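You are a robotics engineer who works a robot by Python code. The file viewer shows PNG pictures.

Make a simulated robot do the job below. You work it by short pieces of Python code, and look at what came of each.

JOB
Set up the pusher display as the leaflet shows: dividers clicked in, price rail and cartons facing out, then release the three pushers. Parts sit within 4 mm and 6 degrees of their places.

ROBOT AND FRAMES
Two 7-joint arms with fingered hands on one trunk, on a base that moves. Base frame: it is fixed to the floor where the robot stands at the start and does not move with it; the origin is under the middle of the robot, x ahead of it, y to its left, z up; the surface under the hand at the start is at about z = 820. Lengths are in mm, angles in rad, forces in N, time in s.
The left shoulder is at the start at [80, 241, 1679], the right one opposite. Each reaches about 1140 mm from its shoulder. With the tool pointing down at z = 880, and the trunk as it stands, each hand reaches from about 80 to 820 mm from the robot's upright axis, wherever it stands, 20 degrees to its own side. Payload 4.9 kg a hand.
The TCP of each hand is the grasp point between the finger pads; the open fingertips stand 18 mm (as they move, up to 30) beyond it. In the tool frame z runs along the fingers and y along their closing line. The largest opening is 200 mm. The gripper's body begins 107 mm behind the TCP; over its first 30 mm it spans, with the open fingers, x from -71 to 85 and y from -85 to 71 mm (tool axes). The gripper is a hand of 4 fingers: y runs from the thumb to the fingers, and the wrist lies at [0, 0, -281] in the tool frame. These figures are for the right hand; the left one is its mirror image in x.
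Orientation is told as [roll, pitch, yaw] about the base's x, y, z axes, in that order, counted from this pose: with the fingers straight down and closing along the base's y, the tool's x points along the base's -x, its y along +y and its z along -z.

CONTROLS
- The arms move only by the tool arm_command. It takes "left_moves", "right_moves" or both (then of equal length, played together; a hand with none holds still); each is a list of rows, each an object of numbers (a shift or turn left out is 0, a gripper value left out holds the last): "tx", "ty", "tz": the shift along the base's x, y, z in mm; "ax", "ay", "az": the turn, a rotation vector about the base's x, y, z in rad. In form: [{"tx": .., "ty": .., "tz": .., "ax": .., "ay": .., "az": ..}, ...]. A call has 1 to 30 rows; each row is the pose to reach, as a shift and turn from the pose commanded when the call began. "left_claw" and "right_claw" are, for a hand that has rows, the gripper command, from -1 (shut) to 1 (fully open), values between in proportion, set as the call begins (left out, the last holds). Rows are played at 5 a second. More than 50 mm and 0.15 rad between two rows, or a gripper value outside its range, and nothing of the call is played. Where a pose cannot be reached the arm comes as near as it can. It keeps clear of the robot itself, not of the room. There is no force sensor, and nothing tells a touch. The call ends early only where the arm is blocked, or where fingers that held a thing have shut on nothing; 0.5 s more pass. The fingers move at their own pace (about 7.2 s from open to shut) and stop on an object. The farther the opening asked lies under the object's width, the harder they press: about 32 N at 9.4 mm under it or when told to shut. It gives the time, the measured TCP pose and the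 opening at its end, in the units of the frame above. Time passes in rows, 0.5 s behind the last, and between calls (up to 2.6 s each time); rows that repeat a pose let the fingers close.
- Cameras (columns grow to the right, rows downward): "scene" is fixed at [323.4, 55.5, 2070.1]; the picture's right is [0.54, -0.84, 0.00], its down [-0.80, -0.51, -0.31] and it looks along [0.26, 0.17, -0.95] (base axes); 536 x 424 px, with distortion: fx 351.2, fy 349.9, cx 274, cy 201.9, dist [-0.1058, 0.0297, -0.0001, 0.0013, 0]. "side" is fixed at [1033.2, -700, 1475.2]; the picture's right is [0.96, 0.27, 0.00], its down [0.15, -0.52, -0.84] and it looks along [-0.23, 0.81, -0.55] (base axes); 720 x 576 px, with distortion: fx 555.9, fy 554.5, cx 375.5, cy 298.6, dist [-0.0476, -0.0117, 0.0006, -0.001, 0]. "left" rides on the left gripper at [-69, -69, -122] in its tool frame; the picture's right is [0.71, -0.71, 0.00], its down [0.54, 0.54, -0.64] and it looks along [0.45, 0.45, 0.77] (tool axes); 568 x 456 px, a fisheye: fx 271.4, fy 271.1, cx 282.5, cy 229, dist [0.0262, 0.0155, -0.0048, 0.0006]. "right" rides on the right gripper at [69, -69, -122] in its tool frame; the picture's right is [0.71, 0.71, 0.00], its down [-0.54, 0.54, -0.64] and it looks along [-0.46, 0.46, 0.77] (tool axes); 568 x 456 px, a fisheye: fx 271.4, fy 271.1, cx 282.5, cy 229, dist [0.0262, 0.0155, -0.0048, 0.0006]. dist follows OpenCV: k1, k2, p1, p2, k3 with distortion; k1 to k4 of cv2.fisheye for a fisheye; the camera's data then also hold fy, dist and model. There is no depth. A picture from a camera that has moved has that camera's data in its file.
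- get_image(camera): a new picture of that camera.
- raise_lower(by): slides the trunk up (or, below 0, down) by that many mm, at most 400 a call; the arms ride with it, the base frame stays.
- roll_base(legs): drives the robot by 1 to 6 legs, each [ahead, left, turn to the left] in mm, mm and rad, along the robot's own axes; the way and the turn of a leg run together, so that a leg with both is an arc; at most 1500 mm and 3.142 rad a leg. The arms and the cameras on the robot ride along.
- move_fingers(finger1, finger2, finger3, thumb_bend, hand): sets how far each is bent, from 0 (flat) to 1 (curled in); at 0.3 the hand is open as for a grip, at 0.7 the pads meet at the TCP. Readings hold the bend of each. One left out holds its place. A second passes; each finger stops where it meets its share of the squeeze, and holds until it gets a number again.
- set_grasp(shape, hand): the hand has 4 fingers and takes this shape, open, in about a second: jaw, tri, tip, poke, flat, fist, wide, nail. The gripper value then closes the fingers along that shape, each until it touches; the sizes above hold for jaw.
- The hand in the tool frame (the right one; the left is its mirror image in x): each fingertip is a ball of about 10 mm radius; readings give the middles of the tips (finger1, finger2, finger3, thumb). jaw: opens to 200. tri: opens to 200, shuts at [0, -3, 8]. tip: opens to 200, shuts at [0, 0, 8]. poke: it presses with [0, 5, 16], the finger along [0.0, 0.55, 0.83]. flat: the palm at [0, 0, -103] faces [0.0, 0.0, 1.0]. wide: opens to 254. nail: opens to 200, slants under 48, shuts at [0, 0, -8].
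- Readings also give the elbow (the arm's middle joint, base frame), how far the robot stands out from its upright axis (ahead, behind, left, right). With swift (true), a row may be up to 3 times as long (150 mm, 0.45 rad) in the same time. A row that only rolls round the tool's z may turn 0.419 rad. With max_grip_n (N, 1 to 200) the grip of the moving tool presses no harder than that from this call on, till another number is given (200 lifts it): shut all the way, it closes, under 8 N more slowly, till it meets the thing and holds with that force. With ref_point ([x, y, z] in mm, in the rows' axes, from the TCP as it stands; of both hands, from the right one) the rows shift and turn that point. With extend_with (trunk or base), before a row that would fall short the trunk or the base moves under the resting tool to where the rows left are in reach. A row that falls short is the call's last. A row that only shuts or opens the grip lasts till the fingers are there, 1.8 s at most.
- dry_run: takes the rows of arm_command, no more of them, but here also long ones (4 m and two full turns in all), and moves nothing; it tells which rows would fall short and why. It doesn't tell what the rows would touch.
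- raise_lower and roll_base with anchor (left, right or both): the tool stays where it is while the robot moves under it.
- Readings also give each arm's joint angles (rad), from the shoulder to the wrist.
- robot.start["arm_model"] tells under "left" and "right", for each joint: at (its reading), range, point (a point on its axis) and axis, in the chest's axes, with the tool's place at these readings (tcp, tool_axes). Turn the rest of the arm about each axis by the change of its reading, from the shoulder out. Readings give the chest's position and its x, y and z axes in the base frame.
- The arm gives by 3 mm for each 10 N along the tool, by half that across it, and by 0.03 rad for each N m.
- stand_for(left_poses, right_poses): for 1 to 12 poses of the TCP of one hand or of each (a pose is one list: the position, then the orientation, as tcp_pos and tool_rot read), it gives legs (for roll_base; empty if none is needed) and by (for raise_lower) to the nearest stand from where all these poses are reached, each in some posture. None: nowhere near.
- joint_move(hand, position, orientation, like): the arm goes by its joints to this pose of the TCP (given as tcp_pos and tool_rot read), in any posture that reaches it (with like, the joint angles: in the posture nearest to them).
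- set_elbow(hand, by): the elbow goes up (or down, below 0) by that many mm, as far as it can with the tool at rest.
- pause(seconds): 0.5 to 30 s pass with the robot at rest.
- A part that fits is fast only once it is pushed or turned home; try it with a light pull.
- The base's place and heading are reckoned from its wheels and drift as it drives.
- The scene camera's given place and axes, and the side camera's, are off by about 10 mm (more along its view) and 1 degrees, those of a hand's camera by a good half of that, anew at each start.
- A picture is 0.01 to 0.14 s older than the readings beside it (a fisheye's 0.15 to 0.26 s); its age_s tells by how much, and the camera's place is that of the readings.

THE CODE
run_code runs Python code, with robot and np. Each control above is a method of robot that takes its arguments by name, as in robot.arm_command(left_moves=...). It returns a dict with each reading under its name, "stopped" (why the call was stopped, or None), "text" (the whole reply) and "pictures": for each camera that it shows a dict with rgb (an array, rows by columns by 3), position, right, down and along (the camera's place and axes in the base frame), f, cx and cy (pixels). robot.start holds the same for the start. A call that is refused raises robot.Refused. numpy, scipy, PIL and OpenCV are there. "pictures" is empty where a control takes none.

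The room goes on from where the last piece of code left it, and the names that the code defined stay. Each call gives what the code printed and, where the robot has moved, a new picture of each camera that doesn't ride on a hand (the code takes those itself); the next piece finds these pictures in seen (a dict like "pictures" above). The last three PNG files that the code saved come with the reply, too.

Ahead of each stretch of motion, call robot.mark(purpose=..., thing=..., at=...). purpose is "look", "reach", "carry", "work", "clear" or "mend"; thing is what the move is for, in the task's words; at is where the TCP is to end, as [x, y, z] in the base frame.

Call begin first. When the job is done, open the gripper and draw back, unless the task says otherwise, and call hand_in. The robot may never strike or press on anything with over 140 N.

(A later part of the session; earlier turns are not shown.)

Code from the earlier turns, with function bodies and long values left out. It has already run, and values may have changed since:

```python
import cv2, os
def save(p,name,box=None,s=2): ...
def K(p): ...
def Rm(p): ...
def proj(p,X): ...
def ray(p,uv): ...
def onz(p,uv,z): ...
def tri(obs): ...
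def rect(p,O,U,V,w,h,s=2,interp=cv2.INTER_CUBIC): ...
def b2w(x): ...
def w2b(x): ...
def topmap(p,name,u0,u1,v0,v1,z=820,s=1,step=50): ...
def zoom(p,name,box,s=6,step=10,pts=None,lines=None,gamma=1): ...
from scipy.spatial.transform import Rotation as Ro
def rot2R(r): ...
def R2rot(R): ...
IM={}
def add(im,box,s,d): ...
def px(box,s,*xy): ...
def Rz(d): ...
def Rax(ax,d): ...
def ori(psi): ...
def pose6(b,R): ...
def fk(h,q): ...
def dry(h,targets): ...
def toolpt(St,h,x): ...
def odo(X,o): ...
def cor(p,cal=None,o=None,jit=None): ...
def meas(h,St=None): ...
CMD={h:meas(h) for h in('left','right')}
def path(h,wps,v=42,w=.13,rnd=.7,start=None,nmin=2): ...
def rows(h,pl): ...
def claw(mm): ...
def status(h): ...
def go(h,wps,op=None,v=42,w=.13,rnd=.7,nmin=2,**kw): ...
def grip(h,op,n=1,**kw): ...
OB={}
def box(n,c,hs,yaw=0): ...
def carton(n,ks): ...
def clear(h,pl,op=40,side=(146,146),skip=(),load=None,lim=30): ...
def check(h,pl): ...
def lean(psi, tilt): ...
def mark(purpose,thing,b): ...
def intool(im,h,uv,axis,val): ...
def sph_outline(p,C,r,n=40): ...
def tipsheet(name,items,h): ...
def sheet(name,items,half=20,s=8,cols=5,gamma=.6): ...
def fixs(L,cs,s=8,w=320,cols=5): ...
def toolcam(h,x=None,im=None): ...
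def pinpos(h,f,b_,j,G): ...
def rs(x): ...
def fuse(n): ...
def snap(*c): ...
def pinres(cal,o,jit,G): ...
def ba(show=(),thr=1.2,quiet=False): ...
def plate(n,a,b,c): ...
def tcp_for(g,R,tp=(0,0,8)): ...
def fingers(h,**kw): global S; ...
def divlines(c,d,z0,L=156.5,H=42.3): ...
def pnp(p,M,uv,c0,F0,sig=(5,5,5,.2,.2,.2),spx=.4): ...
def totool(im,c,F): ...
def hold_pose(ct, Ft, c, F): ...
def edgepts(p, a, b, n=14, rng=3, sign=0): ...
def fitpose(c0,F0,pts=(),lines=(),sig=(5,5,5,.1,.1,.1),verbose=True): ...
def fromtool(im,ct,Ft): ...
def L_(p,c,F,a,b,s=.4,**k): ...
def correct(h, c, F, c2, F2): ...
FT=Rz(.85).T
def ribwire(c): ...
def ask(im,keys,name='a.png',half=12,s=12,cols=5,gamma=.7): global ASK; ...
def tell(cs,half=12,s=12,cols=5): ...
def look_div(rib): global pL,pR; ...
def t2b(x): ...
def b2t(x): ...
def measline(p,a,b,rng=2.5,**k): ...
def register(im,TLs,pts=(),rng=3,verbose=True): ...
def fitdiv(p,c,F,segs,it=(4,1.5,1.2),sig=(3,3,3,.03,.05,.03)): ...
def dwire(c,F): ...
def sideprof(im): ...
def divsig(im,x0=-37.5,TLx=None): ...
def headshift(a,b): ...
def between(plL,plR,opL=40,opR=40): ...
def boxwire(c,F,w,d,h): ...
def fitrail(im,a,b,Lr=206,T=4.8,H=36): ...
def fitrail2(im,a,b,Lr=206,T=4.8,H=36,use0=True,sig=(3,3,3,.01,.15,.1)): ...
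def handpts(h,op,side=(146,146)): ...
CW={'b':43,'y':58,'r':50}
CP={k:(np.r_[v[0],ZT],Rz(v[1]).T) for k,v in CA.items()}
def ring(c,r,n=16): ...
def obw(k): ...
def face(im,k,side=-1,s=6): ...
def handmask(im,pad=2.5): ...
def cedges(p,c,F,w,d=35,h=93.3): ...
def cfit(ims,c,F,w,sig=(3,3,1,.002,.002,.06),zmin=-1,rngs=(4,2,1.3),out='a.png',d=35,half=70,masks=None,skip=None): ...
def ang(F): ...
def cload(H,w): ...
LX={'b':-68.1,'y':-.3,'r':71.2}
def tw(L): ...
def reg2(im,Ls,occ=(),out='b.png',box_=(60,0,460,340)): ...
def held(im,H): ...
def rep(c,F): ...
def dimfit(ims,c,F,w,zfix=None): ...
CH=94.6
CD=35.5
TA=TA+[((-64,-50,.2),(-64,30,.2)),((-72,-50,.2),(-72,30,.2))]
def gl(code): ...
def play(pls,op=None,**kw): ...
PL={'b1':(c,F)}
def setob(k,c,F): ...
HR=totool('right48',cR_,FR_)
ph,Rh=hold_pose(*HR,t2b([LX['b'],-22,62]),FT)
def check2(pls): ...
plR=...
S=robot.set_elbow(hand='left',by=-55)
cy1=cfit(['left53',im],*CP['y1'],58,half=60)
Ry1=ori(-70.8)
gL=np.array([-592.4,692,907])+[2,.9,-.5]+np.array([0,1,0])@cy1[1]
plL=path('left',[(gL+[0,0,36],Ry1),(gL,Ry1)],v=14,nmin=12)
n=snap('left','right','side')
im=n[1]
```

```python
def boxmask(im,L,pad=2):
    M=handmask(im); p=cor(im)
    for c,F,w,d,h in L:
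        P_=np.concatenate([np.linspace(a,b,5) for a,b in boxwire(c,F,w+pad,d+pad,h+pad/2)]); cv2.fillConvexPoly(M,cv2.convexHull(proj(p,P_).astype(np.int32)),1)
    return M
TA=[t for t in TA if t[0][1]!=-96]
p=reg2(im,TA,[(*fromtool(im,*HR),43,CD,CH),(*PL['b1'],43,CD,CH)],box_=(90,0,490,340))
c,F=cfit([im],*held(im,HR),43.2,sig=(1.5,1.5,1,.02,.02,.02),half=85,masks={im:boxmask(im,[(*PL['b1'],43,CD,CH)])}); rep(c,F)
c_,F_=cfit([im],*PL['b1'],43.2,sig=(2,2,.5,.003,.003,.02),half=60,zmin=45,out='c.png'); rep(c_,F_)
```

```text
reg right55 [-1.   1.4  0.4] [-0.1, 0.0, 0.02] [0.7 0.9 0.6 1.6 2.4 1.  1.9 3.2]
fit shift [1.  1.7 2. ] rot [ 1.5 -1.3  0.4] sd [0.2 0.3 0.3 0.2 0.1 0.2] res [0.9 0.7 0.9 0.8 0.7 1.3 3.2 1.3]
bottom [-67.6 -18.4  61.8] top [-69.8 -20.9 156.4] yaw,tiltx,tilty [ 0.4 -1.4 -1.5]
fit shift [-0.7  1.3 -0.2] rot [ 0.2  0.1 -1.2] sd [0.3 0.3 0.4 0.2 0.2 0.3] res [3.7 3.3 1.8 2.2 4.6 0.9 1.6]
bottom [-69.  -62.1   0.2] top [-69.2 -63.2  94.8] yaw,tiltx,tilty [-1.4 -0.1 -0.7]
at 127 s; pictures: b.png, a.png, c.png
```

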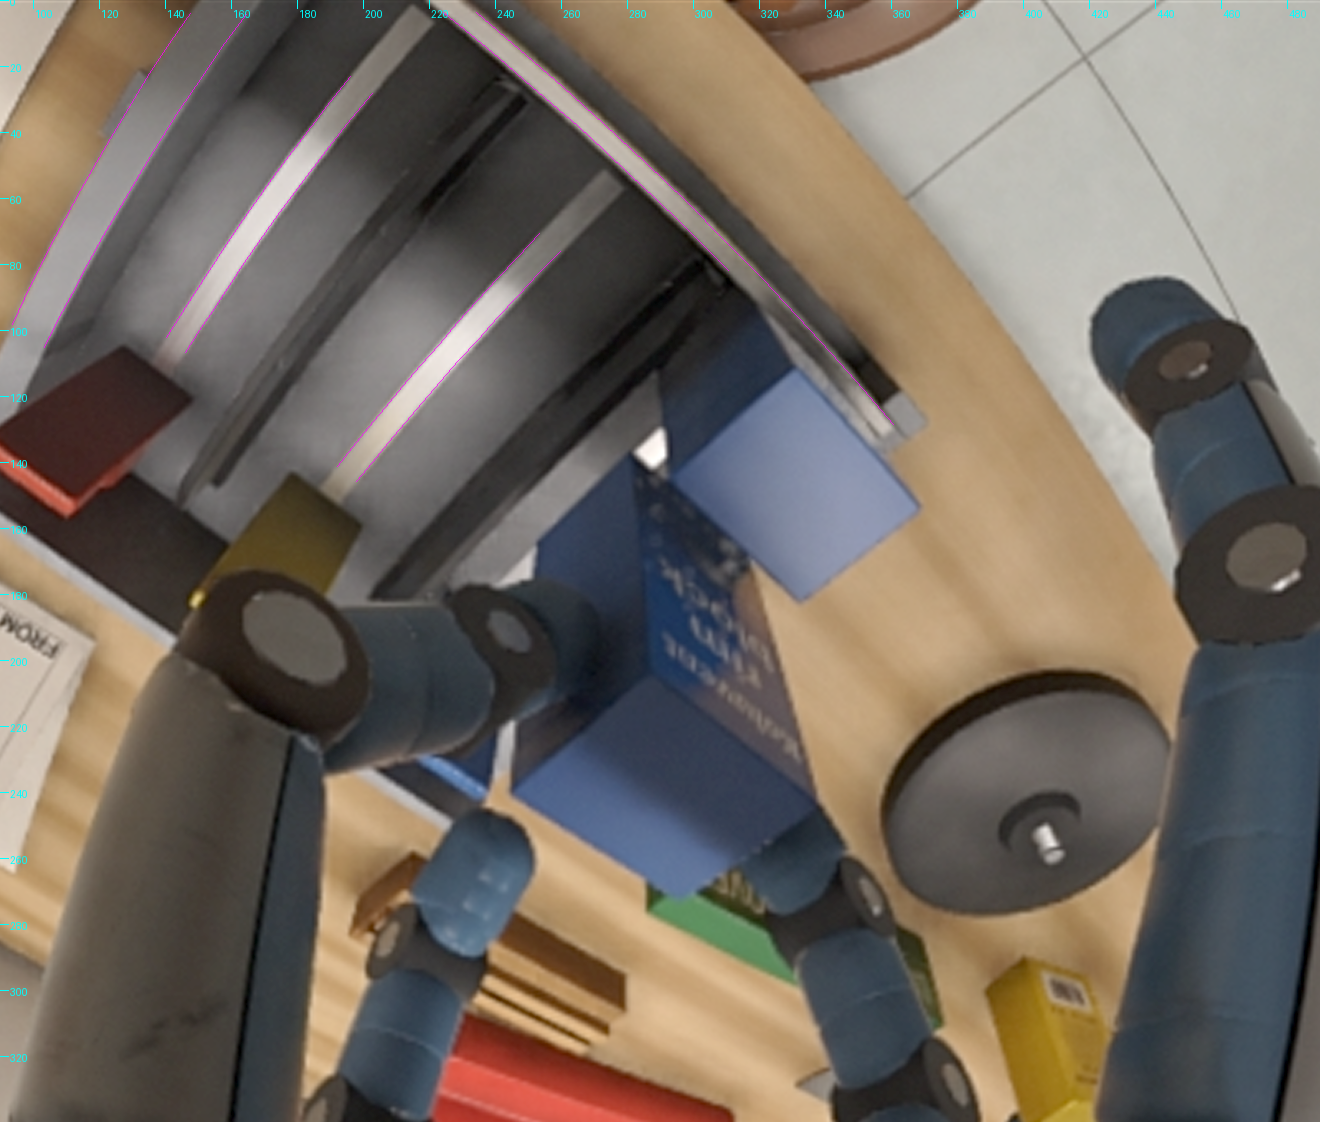

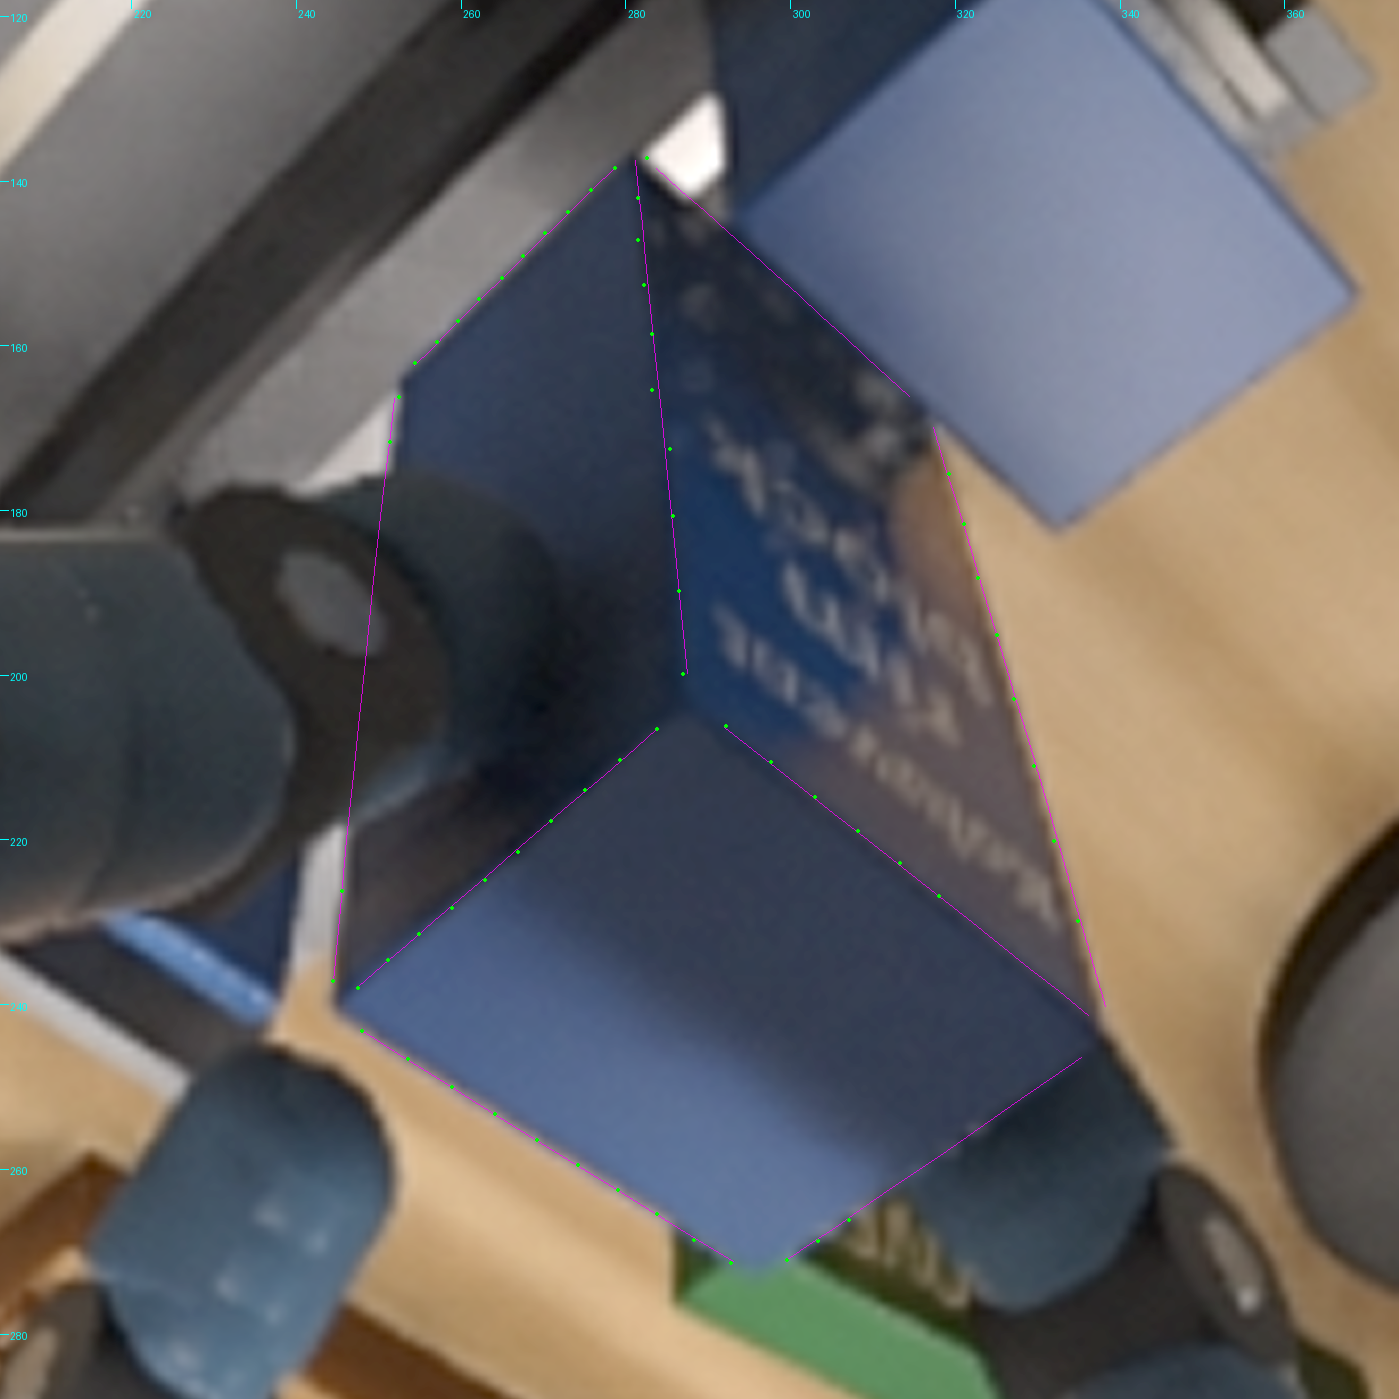

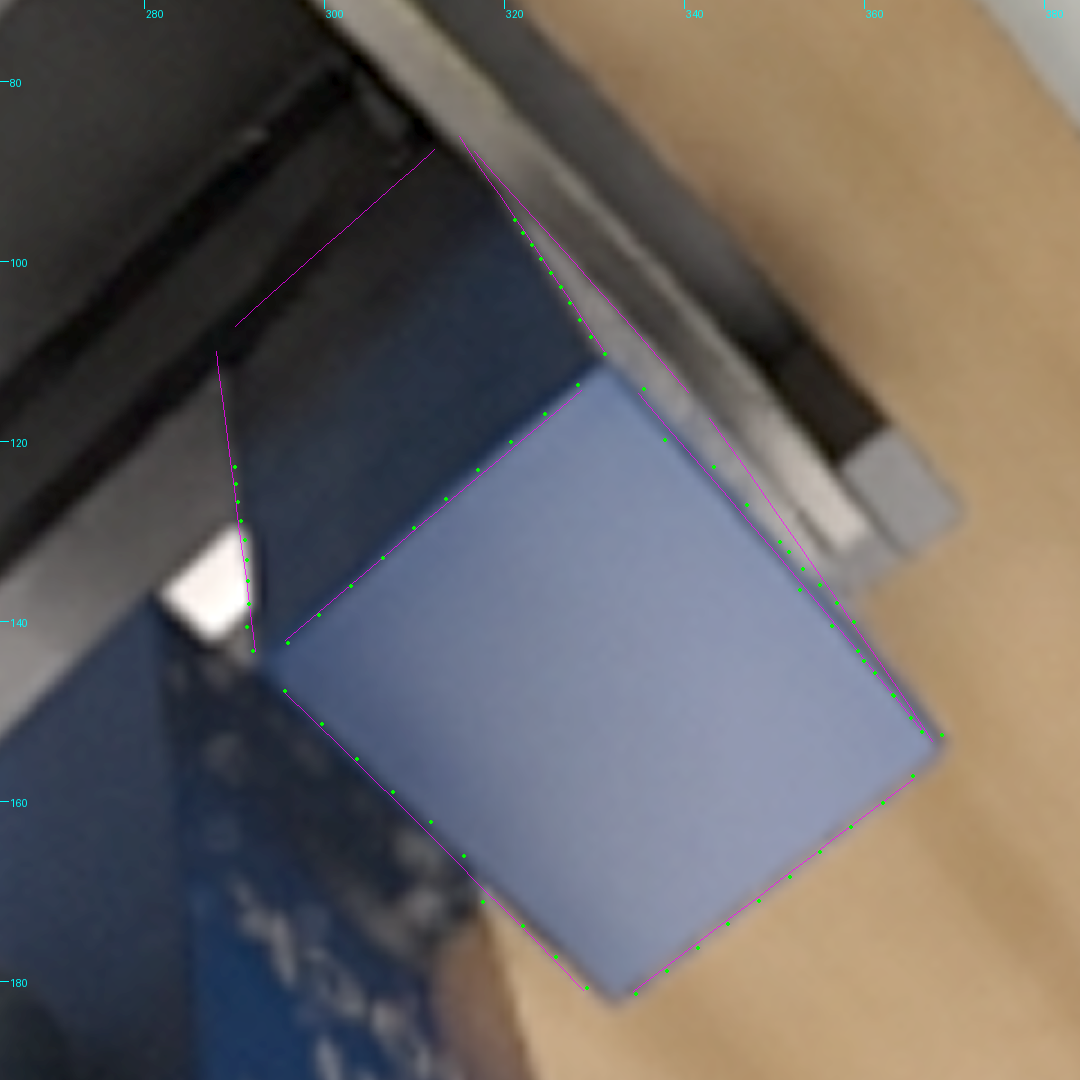

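```python
def rehold(im,c,F):
    p0=cor(im,jit={im:np.zeros(6)}); p1=cor(im)
    A0=np.array([p0['right'],p0['down'],p0['along']]); A1=np.array([p1['right'],p1['down'],p1['along']]); Q=A1.T@A0
    return totool(im,w2b(p0['position']+(b2w(c)-p1['position'])@Q),w2b(b2w(F)@Q))
HR=rehold(im,c,F)
w=[correct('right',c,F,t2b([LX['b'],y,z]),FT) for y,z in((-22,50),(-25,20),(-27.4,5),(-27.6,-.3))]
pl=path('right',w,v=12,rnd=.4); check2({'right':pl})
play({'right':pl})
n=snap('right'); im=n[0]
p=reg2(im,TA,[(*fromtool(im,*HR),43,CD,CH),(*PL['b1'],43,CD,CH)],box_=(90,0,490,340))
c,F=cfit([im],*held(im,HR),43.2,sig=(1.5,1.5,1,.01,.01,.02),half=85,zmin=45,masks={im:boxmask(im,[(*PL['b1'],43,CD,CH)])}); rep(c,F)
c_,F_=cfit([im],*PL['b1'],43.2,sig=(2,2,.5,.003,.003,.02),half=60,zmin=45,out=None); rep(c_,F_)
```

```text
7 every row is in reach
right fingertips at the last pose, as now bent (base frame): [[409.0, 381.0, 910.0], [499.0, 452.0, 908.0], [557.0, 441.0, 907.0], [521.0, 397.0, 908.0]]
right max step 11.3 0.02
right tcp [-202.5  630.7  917. ] err [-0.7 -0.9  0.6] roterr [0.2, -0.15, -0.04] w 98.5 elbow [ 226.1  628.7 1201.7] q [-0.079, 0.607, -1.494, 1.6, 0.625, -1.595, 0.045] 
  tips [[110.3, -0.1, 7.7], [0.4, 31.7, 9.6], [-49.3, 0.0, 7.4], [-0.3, -26.6, 7.0]] bend [0.3, 0.61, 0.54, 0.62] chest z 1568.2 t 129.2
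snap ['right56']
reg right56 [0.5 2.  1.2] [-0.04, -0.03, 0.03] [0.8 1.  0.7 1.7 2.9 1.  0.6 1.3 1.5]
fit shift [-0.4  0.3 -0.7] rot [-0.2 -0.   0.2] sd [0.7 0.8 0.5 0.4 0.3 0.4] res [0.5 1.  0.3 0.7 1. ]
bottom [-68.3 -27.3   2.1] top [-68.3 -27.3  96.7] yaw,tiltx,tilty [ 0.1 -0.   0. ]
fit shift [-0.3 -0.3  0.1] rot [-0.4  0.   0.1] sd [0.3 0.3 0.3 0.2 0.2 0.2] res [4.1 2.  1.1 0.4 4.3 1.4 3.3]
bottom [-68.6 -63.6   0.6] top [-68.9 -63.7  95.2] yaw,tiltx,tilty [-0.2 -0.2 -0. ]
at 129 s; pictures: scene, side, b.png, a.png
```

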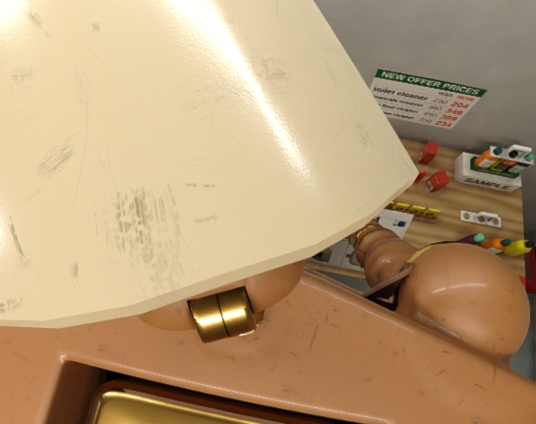

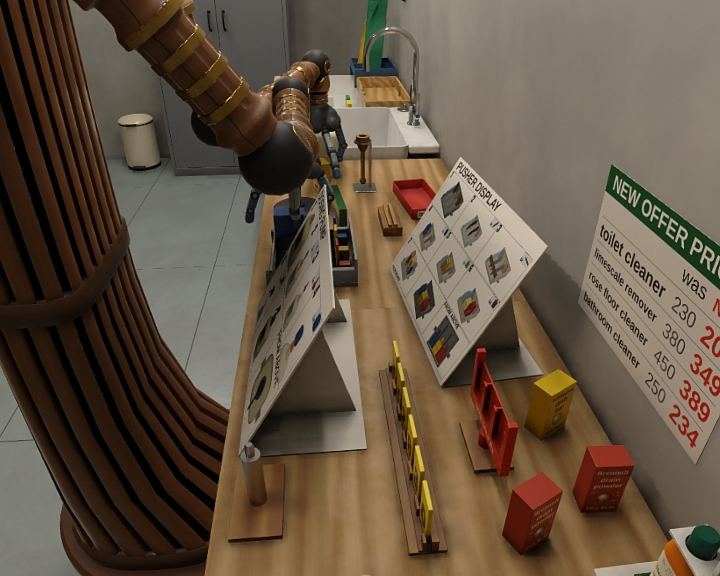

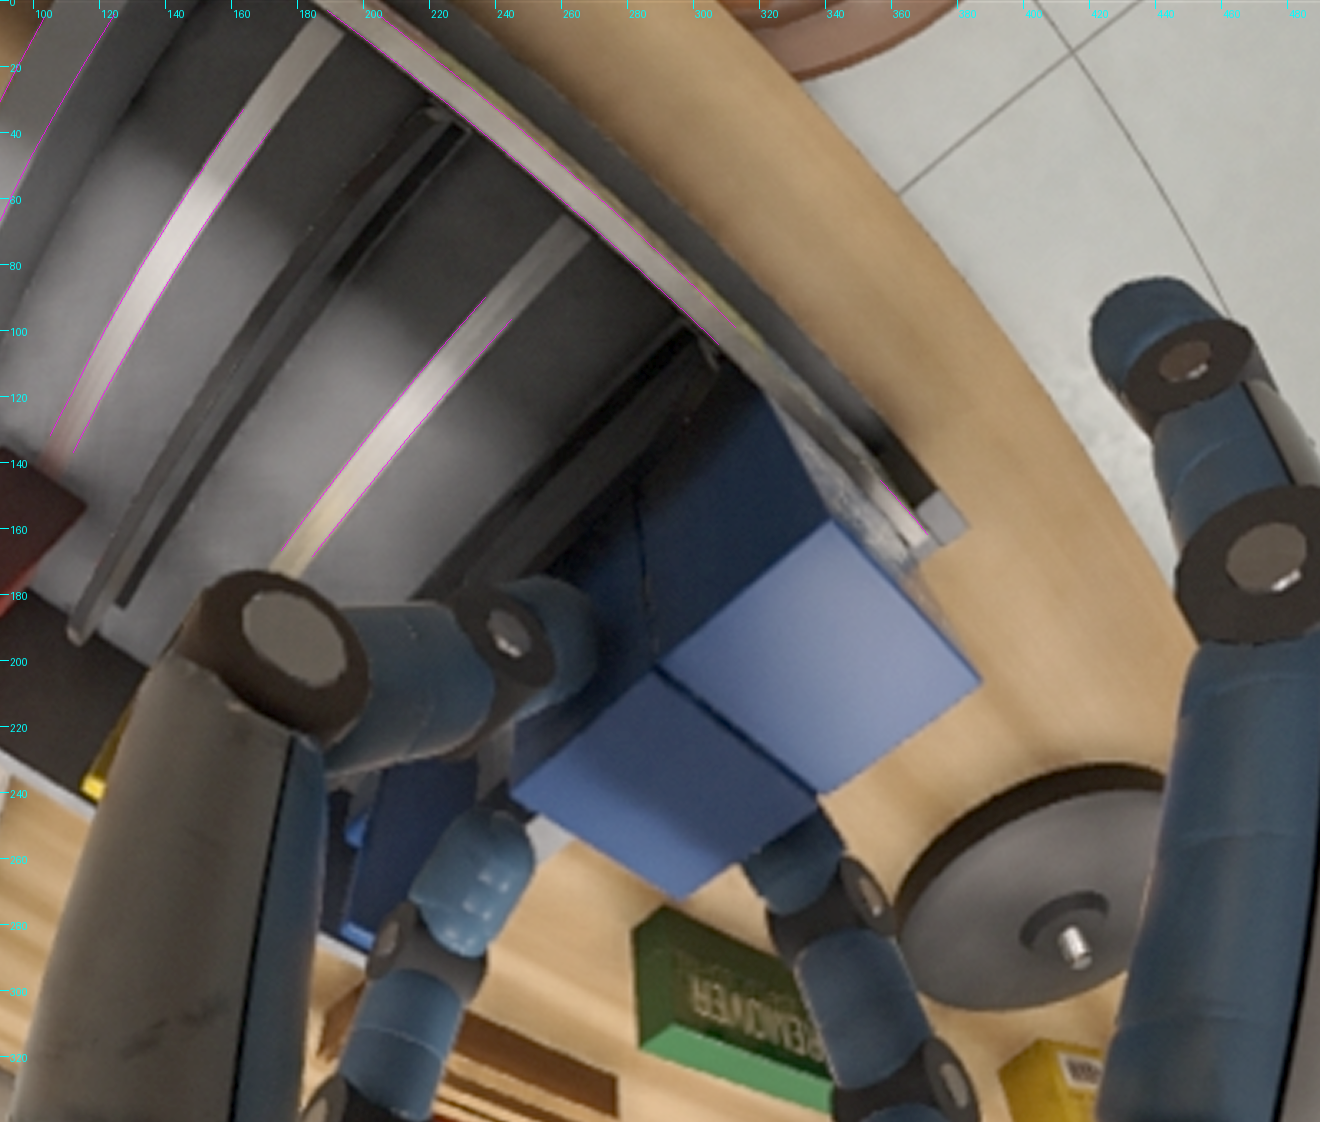

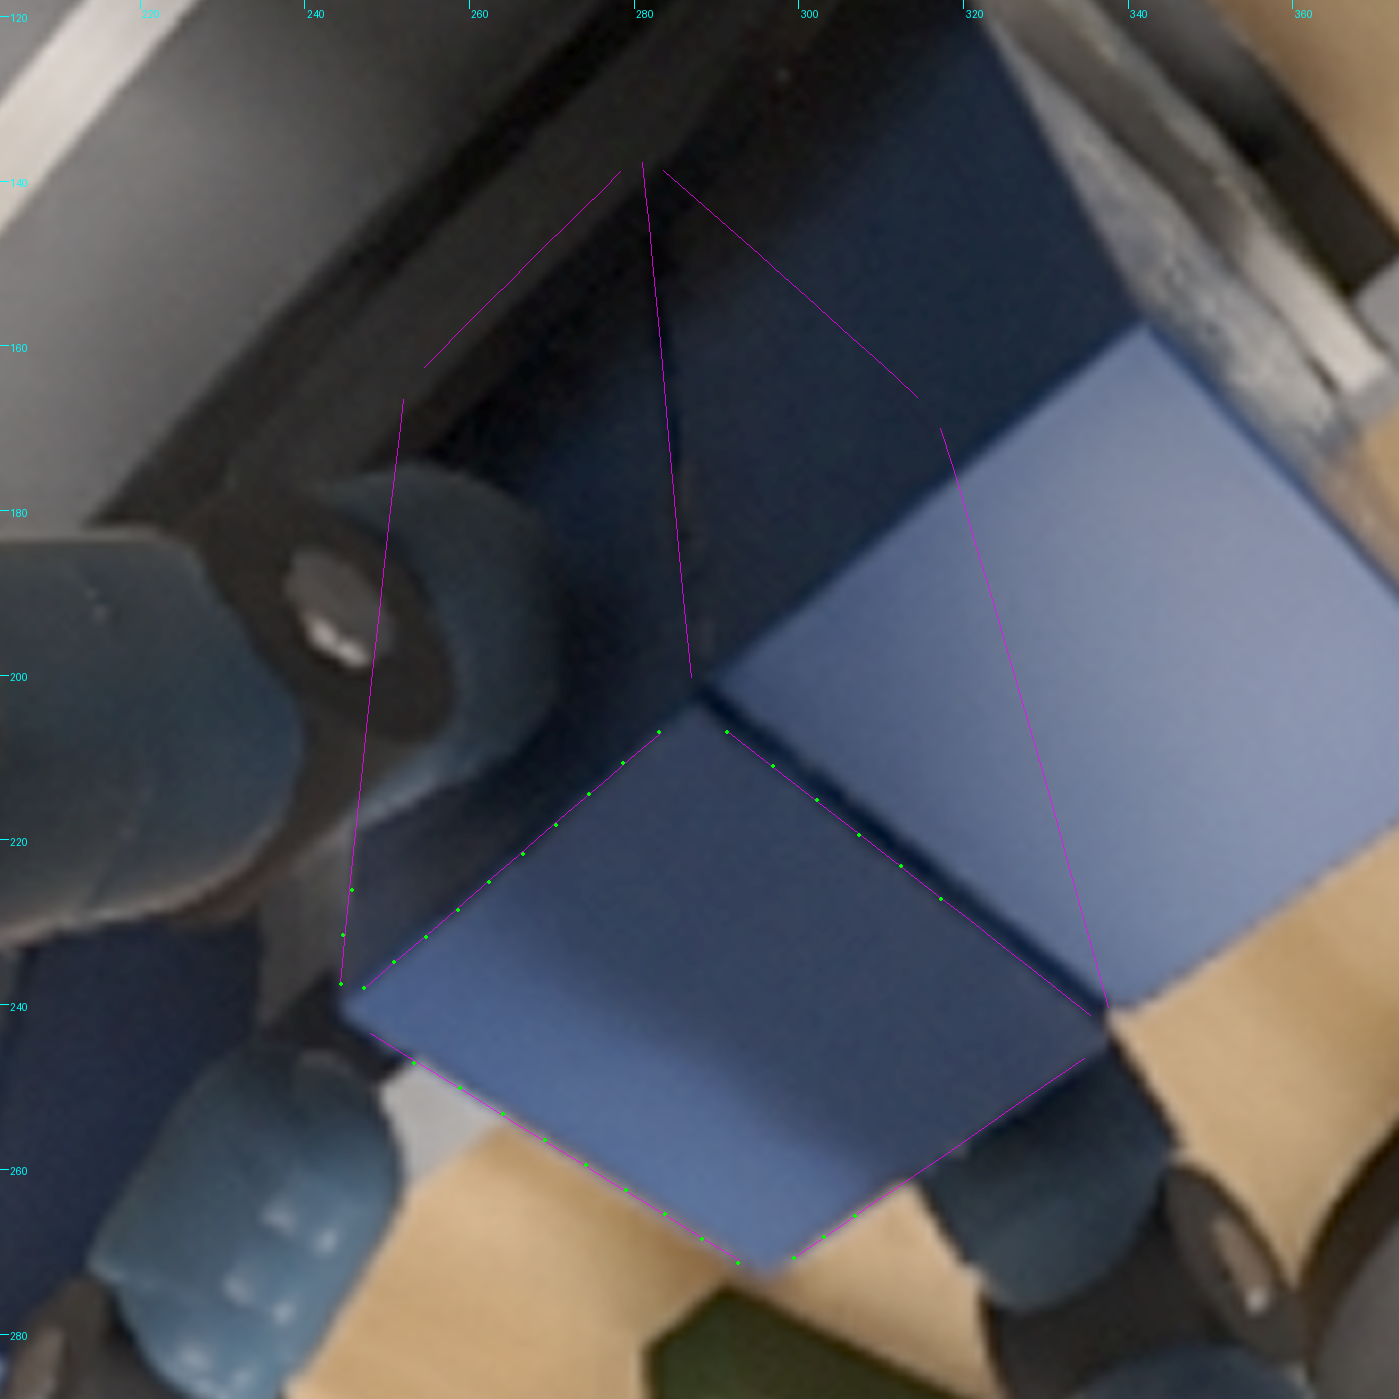

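```python
mark('clear','blue carton',CMD['right'][0]+[0,0,50])
fingers('right',finger2=.575,thumb_bend=.575)
cy1=cfit(['left55'],*cy1,57.6,out=None); print(totool('left55',cy1[0]+[0,0,81],cy1[1])[0])
mark('reach','yellow carton',CMD['left'][0])
fingers('left',finger2=.65,thumb_bend=.65)
n=snap('right','left'); im=n[0]; CW['y']=57.6
p=reg2(im,TA,[(*fromtool(im,*HR),43,CD,CH),(*PL['b1'],43,CD,CH)],box_=(90,0,490,340))
PL['b2']=cfit([im],t2b([-68.3,-27.5,.5]),FT,43.2,sig=(2,2,.5,.003,.003,.02),half=85,zmin=45,out=None,masks={im:boxmask(im,[(*PL['b1'],43,CD,CH)])}); rep(*PL['b2']); setob('b2',*PL['b2'])
cL,FL=cfit([n[1]],*cy1,57.6,sig=(3,3,1.5,.05,.05,.06),half=85); HL=totool(n[1],cL,FL); print(cL,ang(FL),HL[0])
def tiltpose(x,yback,th,dz=0):   # carton tipped back by th about its rear bottom edge
    F=FT@Ro.from_rotvec(-np.radians(th)*FT[0]).as_matrix().T
    return t2b([x,yback,.5+dz])-F[1]*CD/2,F
setob('yf',t2b([LX['y'],-63.8,.5]),FT)
for th in(12,14,16):
  for dl in(0,4,8):
    for dep in(8,11):
        c,F=tiltpose(LX['y'],-9.5,th); R=Rax(b2w(FT[0]),-(th-dl))@ori(-89.15)
        tcp=c+F[2]*(CH-dep)-w2b(R@[0,2,9]); print(th,dl,dep,end=' ')
        clear('right',[(tcp,R)],op=(33,24.),side=(146,50),skip=('y2','y1'),lim=14)
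```

```text
right tcp [-202.7  631.2  916.7] err [-0.9 -0.4  0.3] roterr [0.2, 0.02, -0.16] w 103.4 elbow [ 223.8  630.6 1204. ] q [-0.077, 0.606, -1.494, 1.6, 0.623, -1.595, 0.044] 
  tips [[110.3, -0.1, 7.7], [0.2, 42.2, 8.2], [-49.3, 0.0, 7.4], [0.3, -42.4, 8.1]] bend [0.3, 0.57, 0.54, 0.57] chest z 1568.1 t 130.3
fit shift [0.1 1.1 1.6] rot [-0.1 -0.1 -0.2] sd [0.2 0.2 0.3 0.1 0.1 0.2] res [0.8 3.1 3.6 1.2 2.6 0.5 0.5 2.5 1.7]
[-0.2  1.6  7.8]
left tcp [-591.3  689.5  907.8] err [-1.3 -2.4  1.3] roterr [0.07, -0.04, -0.16] w 127.8 elbow [-250.2  460.9 1133.3] q [0.284, 0.161, 0.688, 1.688, -0.099, -1.808, -0.67] 
  tips [[-139.2, 0.4, -9.8], [-0.4, 27.5, 11.7], [52.1, -1.1, 8.4], [-0.2, -23.8, 8.8]] bend [0.07, 0.62, 0.53, 0.65] chest z 1568.1 t 131.6
snap ['right57', 'left57']
reg right57 [ 0.2  1.4 -1. ] [-0.02, 0.04, -0.0] [0.6 1.3 0.7 1.7 2.6 1.1 0.7 1.  1.6]
fit shift [-0.1 -0.   0.2] rot [0.  0.  0.2] sd [0.4 0.4 0.4 0.2 0.1 0.5] res [0.8 0.5 1.  1. ]
bottom [-68.4 -27.5   0.7] top [-68.4 -27.6  95.3] yaw,tiltx,tilty [ 0.2  0.  -0. ]
fit shift [-0.9 -0.8 -0.4] rot [ 0.7 -0.1  0.2] sd [0.2 0.2 0.3 0.1 0.1 0.2] res [1.1 3.4 2.3 1.  2.6 0.3 0.6 2.5]
[-591.9  692.1  818.3] [-160.8   -0.1    0.4] [ 0.4  1.9 89.7]
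12 0 8 clear 1 {'yf': (-1, 'thtip', 0)}
12 0 11 clear 1 {'yf': (-3, 'thtip', 0)}
12 4 8 clear 1 {'yf': (-2, 'thtip', 0)}
12 4 11 clear 1 {'yf': (-4, 'thtip', 0)}
12 8 8 clear 1 {'yf': (-4, 'thtip', 0)}
12 8 11 clear 1 {'yf': (-6, 'thtip', 0)}
14 0 8 clear 1 {'yf': (3, 'thtip', 0)}
14 0 11 clear 1 {'yf': (1, 'thtip', 0)}
14 4 8 clear 1 {'yf': (1, 'thtip', 0)}
14 4 11 clear 1 {'yf': (-1, 'thtip', 0)}
14 8 8 clear 1 {'yf': (0, 'thtip', 0)}
14 8 11 clear 1 {'yf': (-2, 'thtip', 0)}
16 0 8 clear 1 {'py': (13, 'f2b', 0), 'yf': (6, 'thtip', 0)}
16 0 11 clear 1 {'py': (11, 'f2b', 0), 'yf': (4, 'thtip', 0)}
16 4 8 clear 1 {'yf': (5, 'thtip', 0)}
16 4 11 clear 1 {'yf': (3, 'thtip', 0)}
16 8 8 clear 1 {'yf': (3, 'thtip', 0)}
16 8 11 clear 1 {'yf': (1, 'thtip', 0)}
at 132 s; pictures: scene, side, b.png, a.png
```

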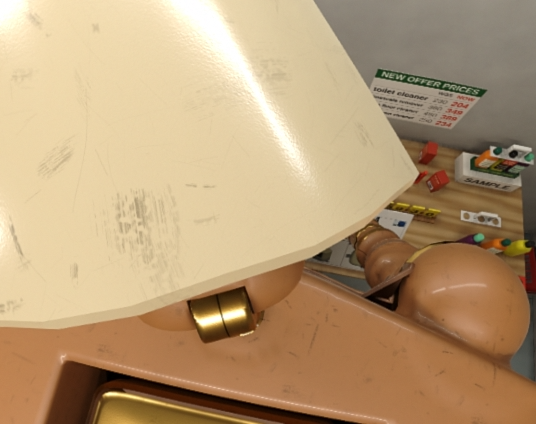

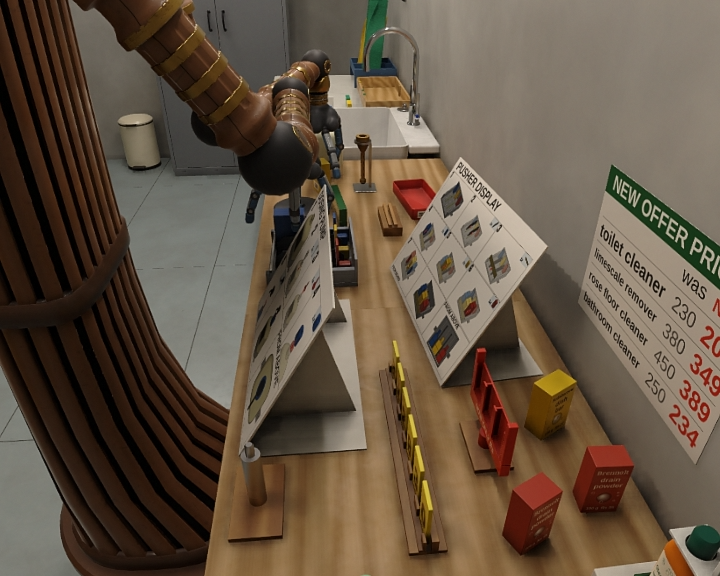

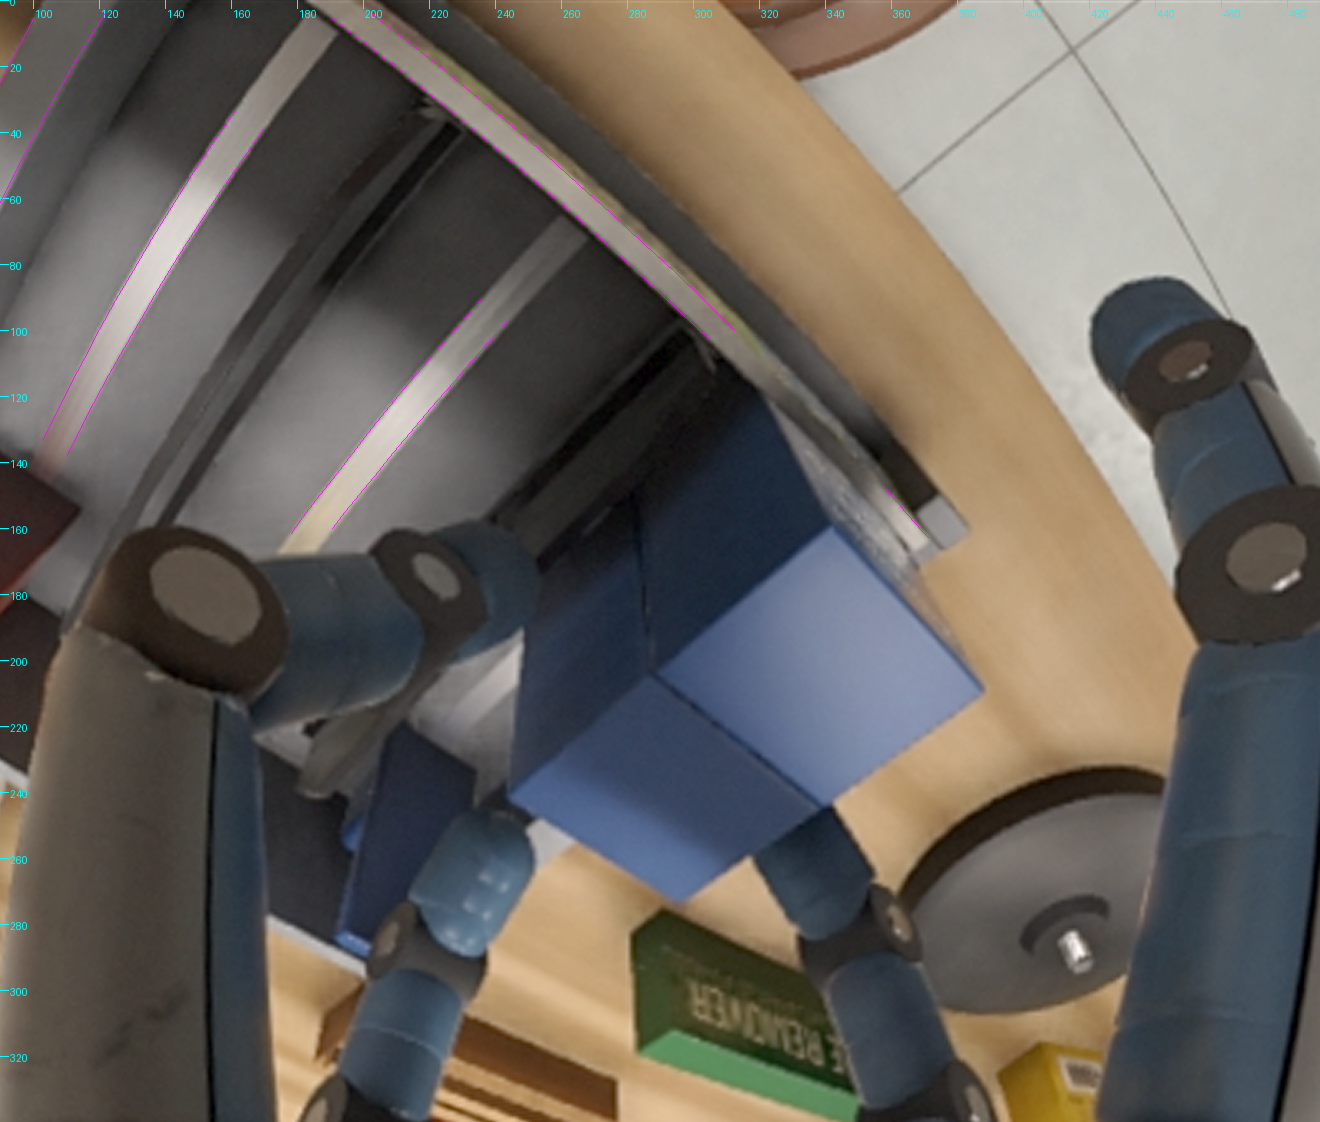

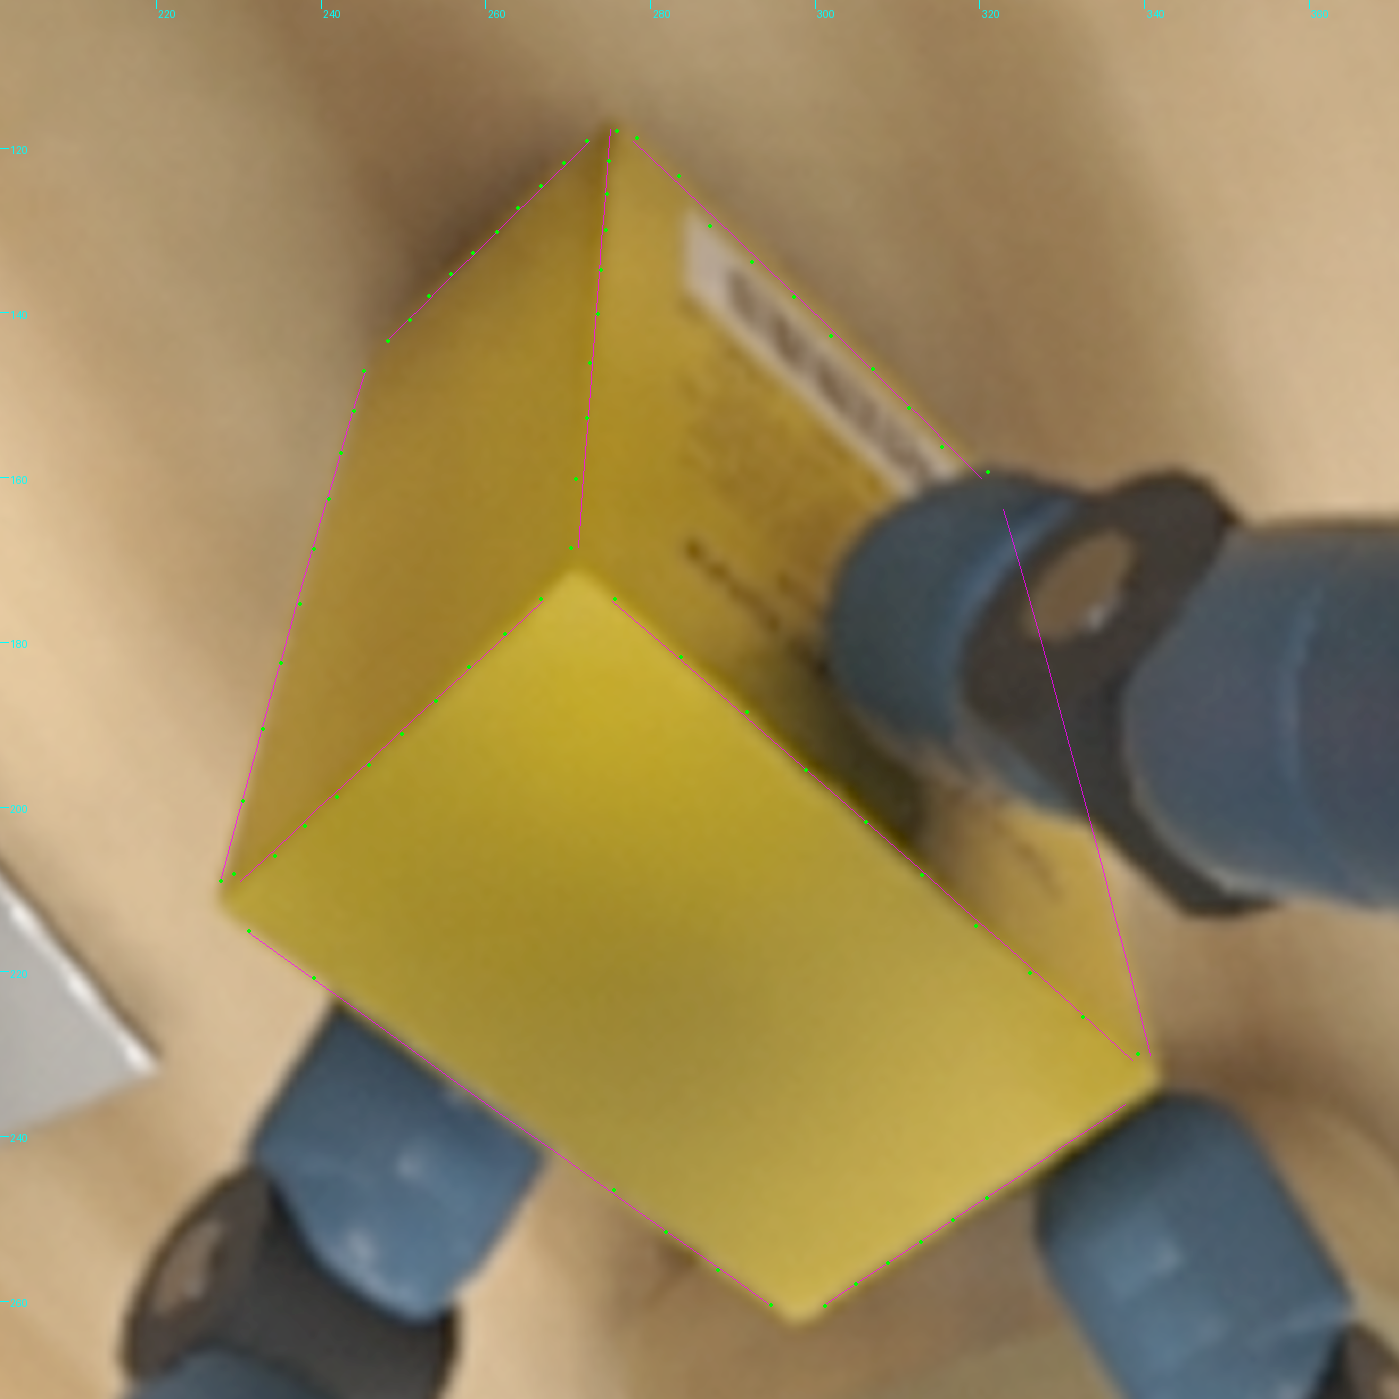

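```python
OB.pop('yf')
pL0=CMD['left'][0]; pR0=CMD['right'][0]
Ry2=ori(30)
plR=path('right',[(pR0+[0,0,45],None),(pR0+[10,40,88],None),([-130,835,1015],ori(3)),([60,865,1012],ori(10)),([390,880,1015],ori(22)),([425,1000,1005],Ry2),([423,1040,978],Ry2)],v=47)
clear('right',plR,op=65,side=(110,50))
ph,Rh=hold_pose(*HL,t2b([LX['y'],-59,56]),FT); print(ph)
plL=path('left',[(pL0+[2,0,40],None),(pL0+[35,0,85],ori(-62)),([-400,690,1015],ori(-15)),([-280,685,1035],ori(30)),([-150,665,1035],ori(82)),(ph+[0,25,45],Rh),(ph,Rh)],v=42,w=.145)
clear('left',plL,op=35,side=(140,52),skip=('y1',),load=cload(HL,58))
check2({'left':plL,'right':plR}); between(plL,plR)
```

```text
clear 23 {'pb': (27, 'f3tip', 0), 'b1': (16, 'f2tip', 0), 'b2': (7, 'f2tip', 0), 'redstand': (15, 'f1tip', 22), 'wall': (16, 'f3a', 22)}
[-137.1  605.9  973.7]
clear 24 {'bench': (16, 'load', 0), 'funnel': (14, 'f2a', 0), 'bottle': (25, 'f3a', 0), 'b2': (14, 'load', 21), 'b1': (14, 'load', 21), 'div1': (11, 'load', 23), 'div2': (12, 'load', 23), 'rail': (21, 'load', 23)}
24 every row is in reach
left fingertips at the last pose, as now bent (base frame): [[456.0, 481.0, 985.0], [483.0, 342.0, 964.0], [529.0, 305.0, 966.0], [531.0, 362.0, 965.0]]
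right fingertips at the last pose, as now bent (base frame): [[1054.0, -93.0, 969.0], [1089.0, 20.0, 969.0], [1153.0, 33.0, 970.0], [1155.0, -32.0, 969.0]]
left max step 34.8 0.141
right max step 45.3 0.048
hands (157, 'f1tip', 'f2a', 4)
at 132 s; pictures: scene, side
```

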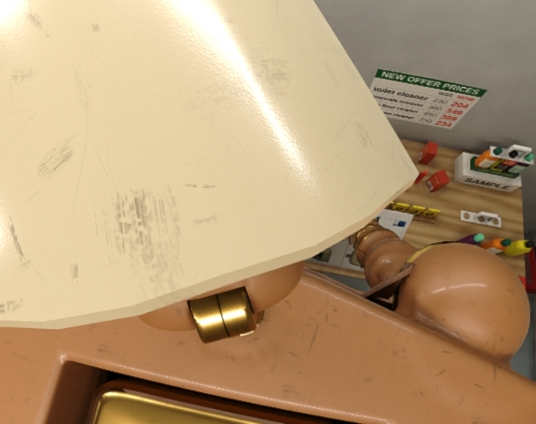

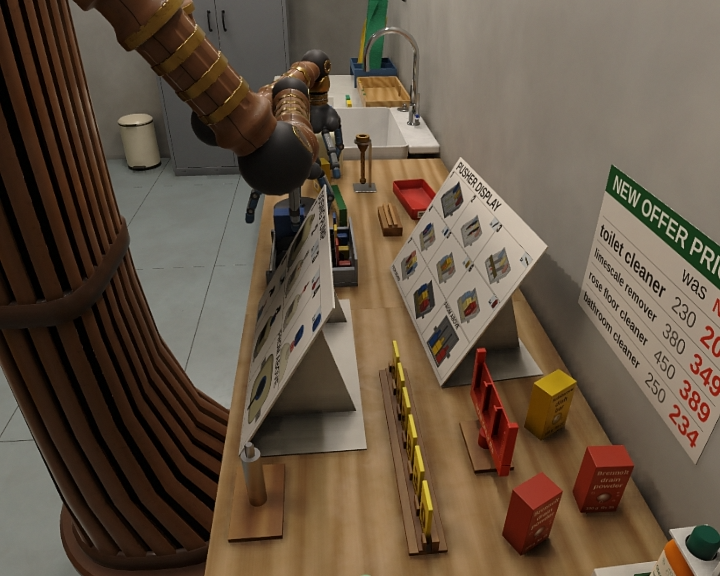

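```python
plR=path('right',[(pR0+[0,0,45],None),(pR0+[10,40,88],None),([-130,835,1015],ori(3)),([60,865,1012],ori(10)),([390,880,1015],ori(22)),([422,990,1005],Ry2),([421,1030,982],Ry2)],v=47)
clear('right',plR,op=65,side=(110,50))
mark('carry','yellow carton',ph+[0,-5,-56])
play({'left':plL,'right':plR})
n=snap('left','right','side'); im=n[0]
zoom(cor(n[1]),'c.png',(0,0,568,456),2.3,50,lines=boxwire(*CP['y2'],57.6,CD,CH)+obw('redstand'))
zoom(cor(im),'b.png',(60,0,500,340),3,20,lines=tw(TA)+boxwire(*fromtool(im,*HL),57.6,CD,CH)+boxwire(*PL['b1'],43.2,CD,CH)+boxwire(*PL['b2'],43.2,CD,CH),gamma=.7)
```

```text
clear 22 {'pb': (27, 'f3tip', 0), 'b1': (16, 'f2tip', 0), 'b2': (7, 'f2tip', 0), 'redstand': (19, 'f1tip', 21), 'wall': (26, 'f3a', 21)}
left tcp [-137.6  604.3  974.2] err [-0.5 -1.6  0.5] roterr [-0.29, 0.01, -0.1] w 127.2 elbow [ 209.8  539.6 1468.1] q [-1.237, 1.414, 2.534, 2.393, -0.688, -1.121, 1.684] 
  tips [[-139.2, 0.4, -9.8], [-1.0, 28.4, 9.7], [52.1, -1.1, 8.4], [0.2, -22.2, 6.9]] bend [0.07, 0.62, 0.53, 0.64] chest z 1569.1 t 139.0
right tcp [ 421.2 1029.6  982.5] err [ 0.2 -0.4  0.5] roterr [0.23, 0.06, -0.12] w 103.4 elbow [ 574.4  648.7 1351.6] q [0.927, 1.061, -1.62, 1.344, 1.077, -1.412, -1.611] 
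  tips [[110.3, -0.1, 7.7], [0.2, 42.2, 8.2], [-49.3, 0.0, 7.4], [0.3, -42.4, 8.1]] bend [0.3, 0.57, 0.54, 0.57] chest z 1569.1 t 139.0
snap ['left58', 'right58', 'side58']
at 139 s; pictures: scene, side, c.png, b.png
```

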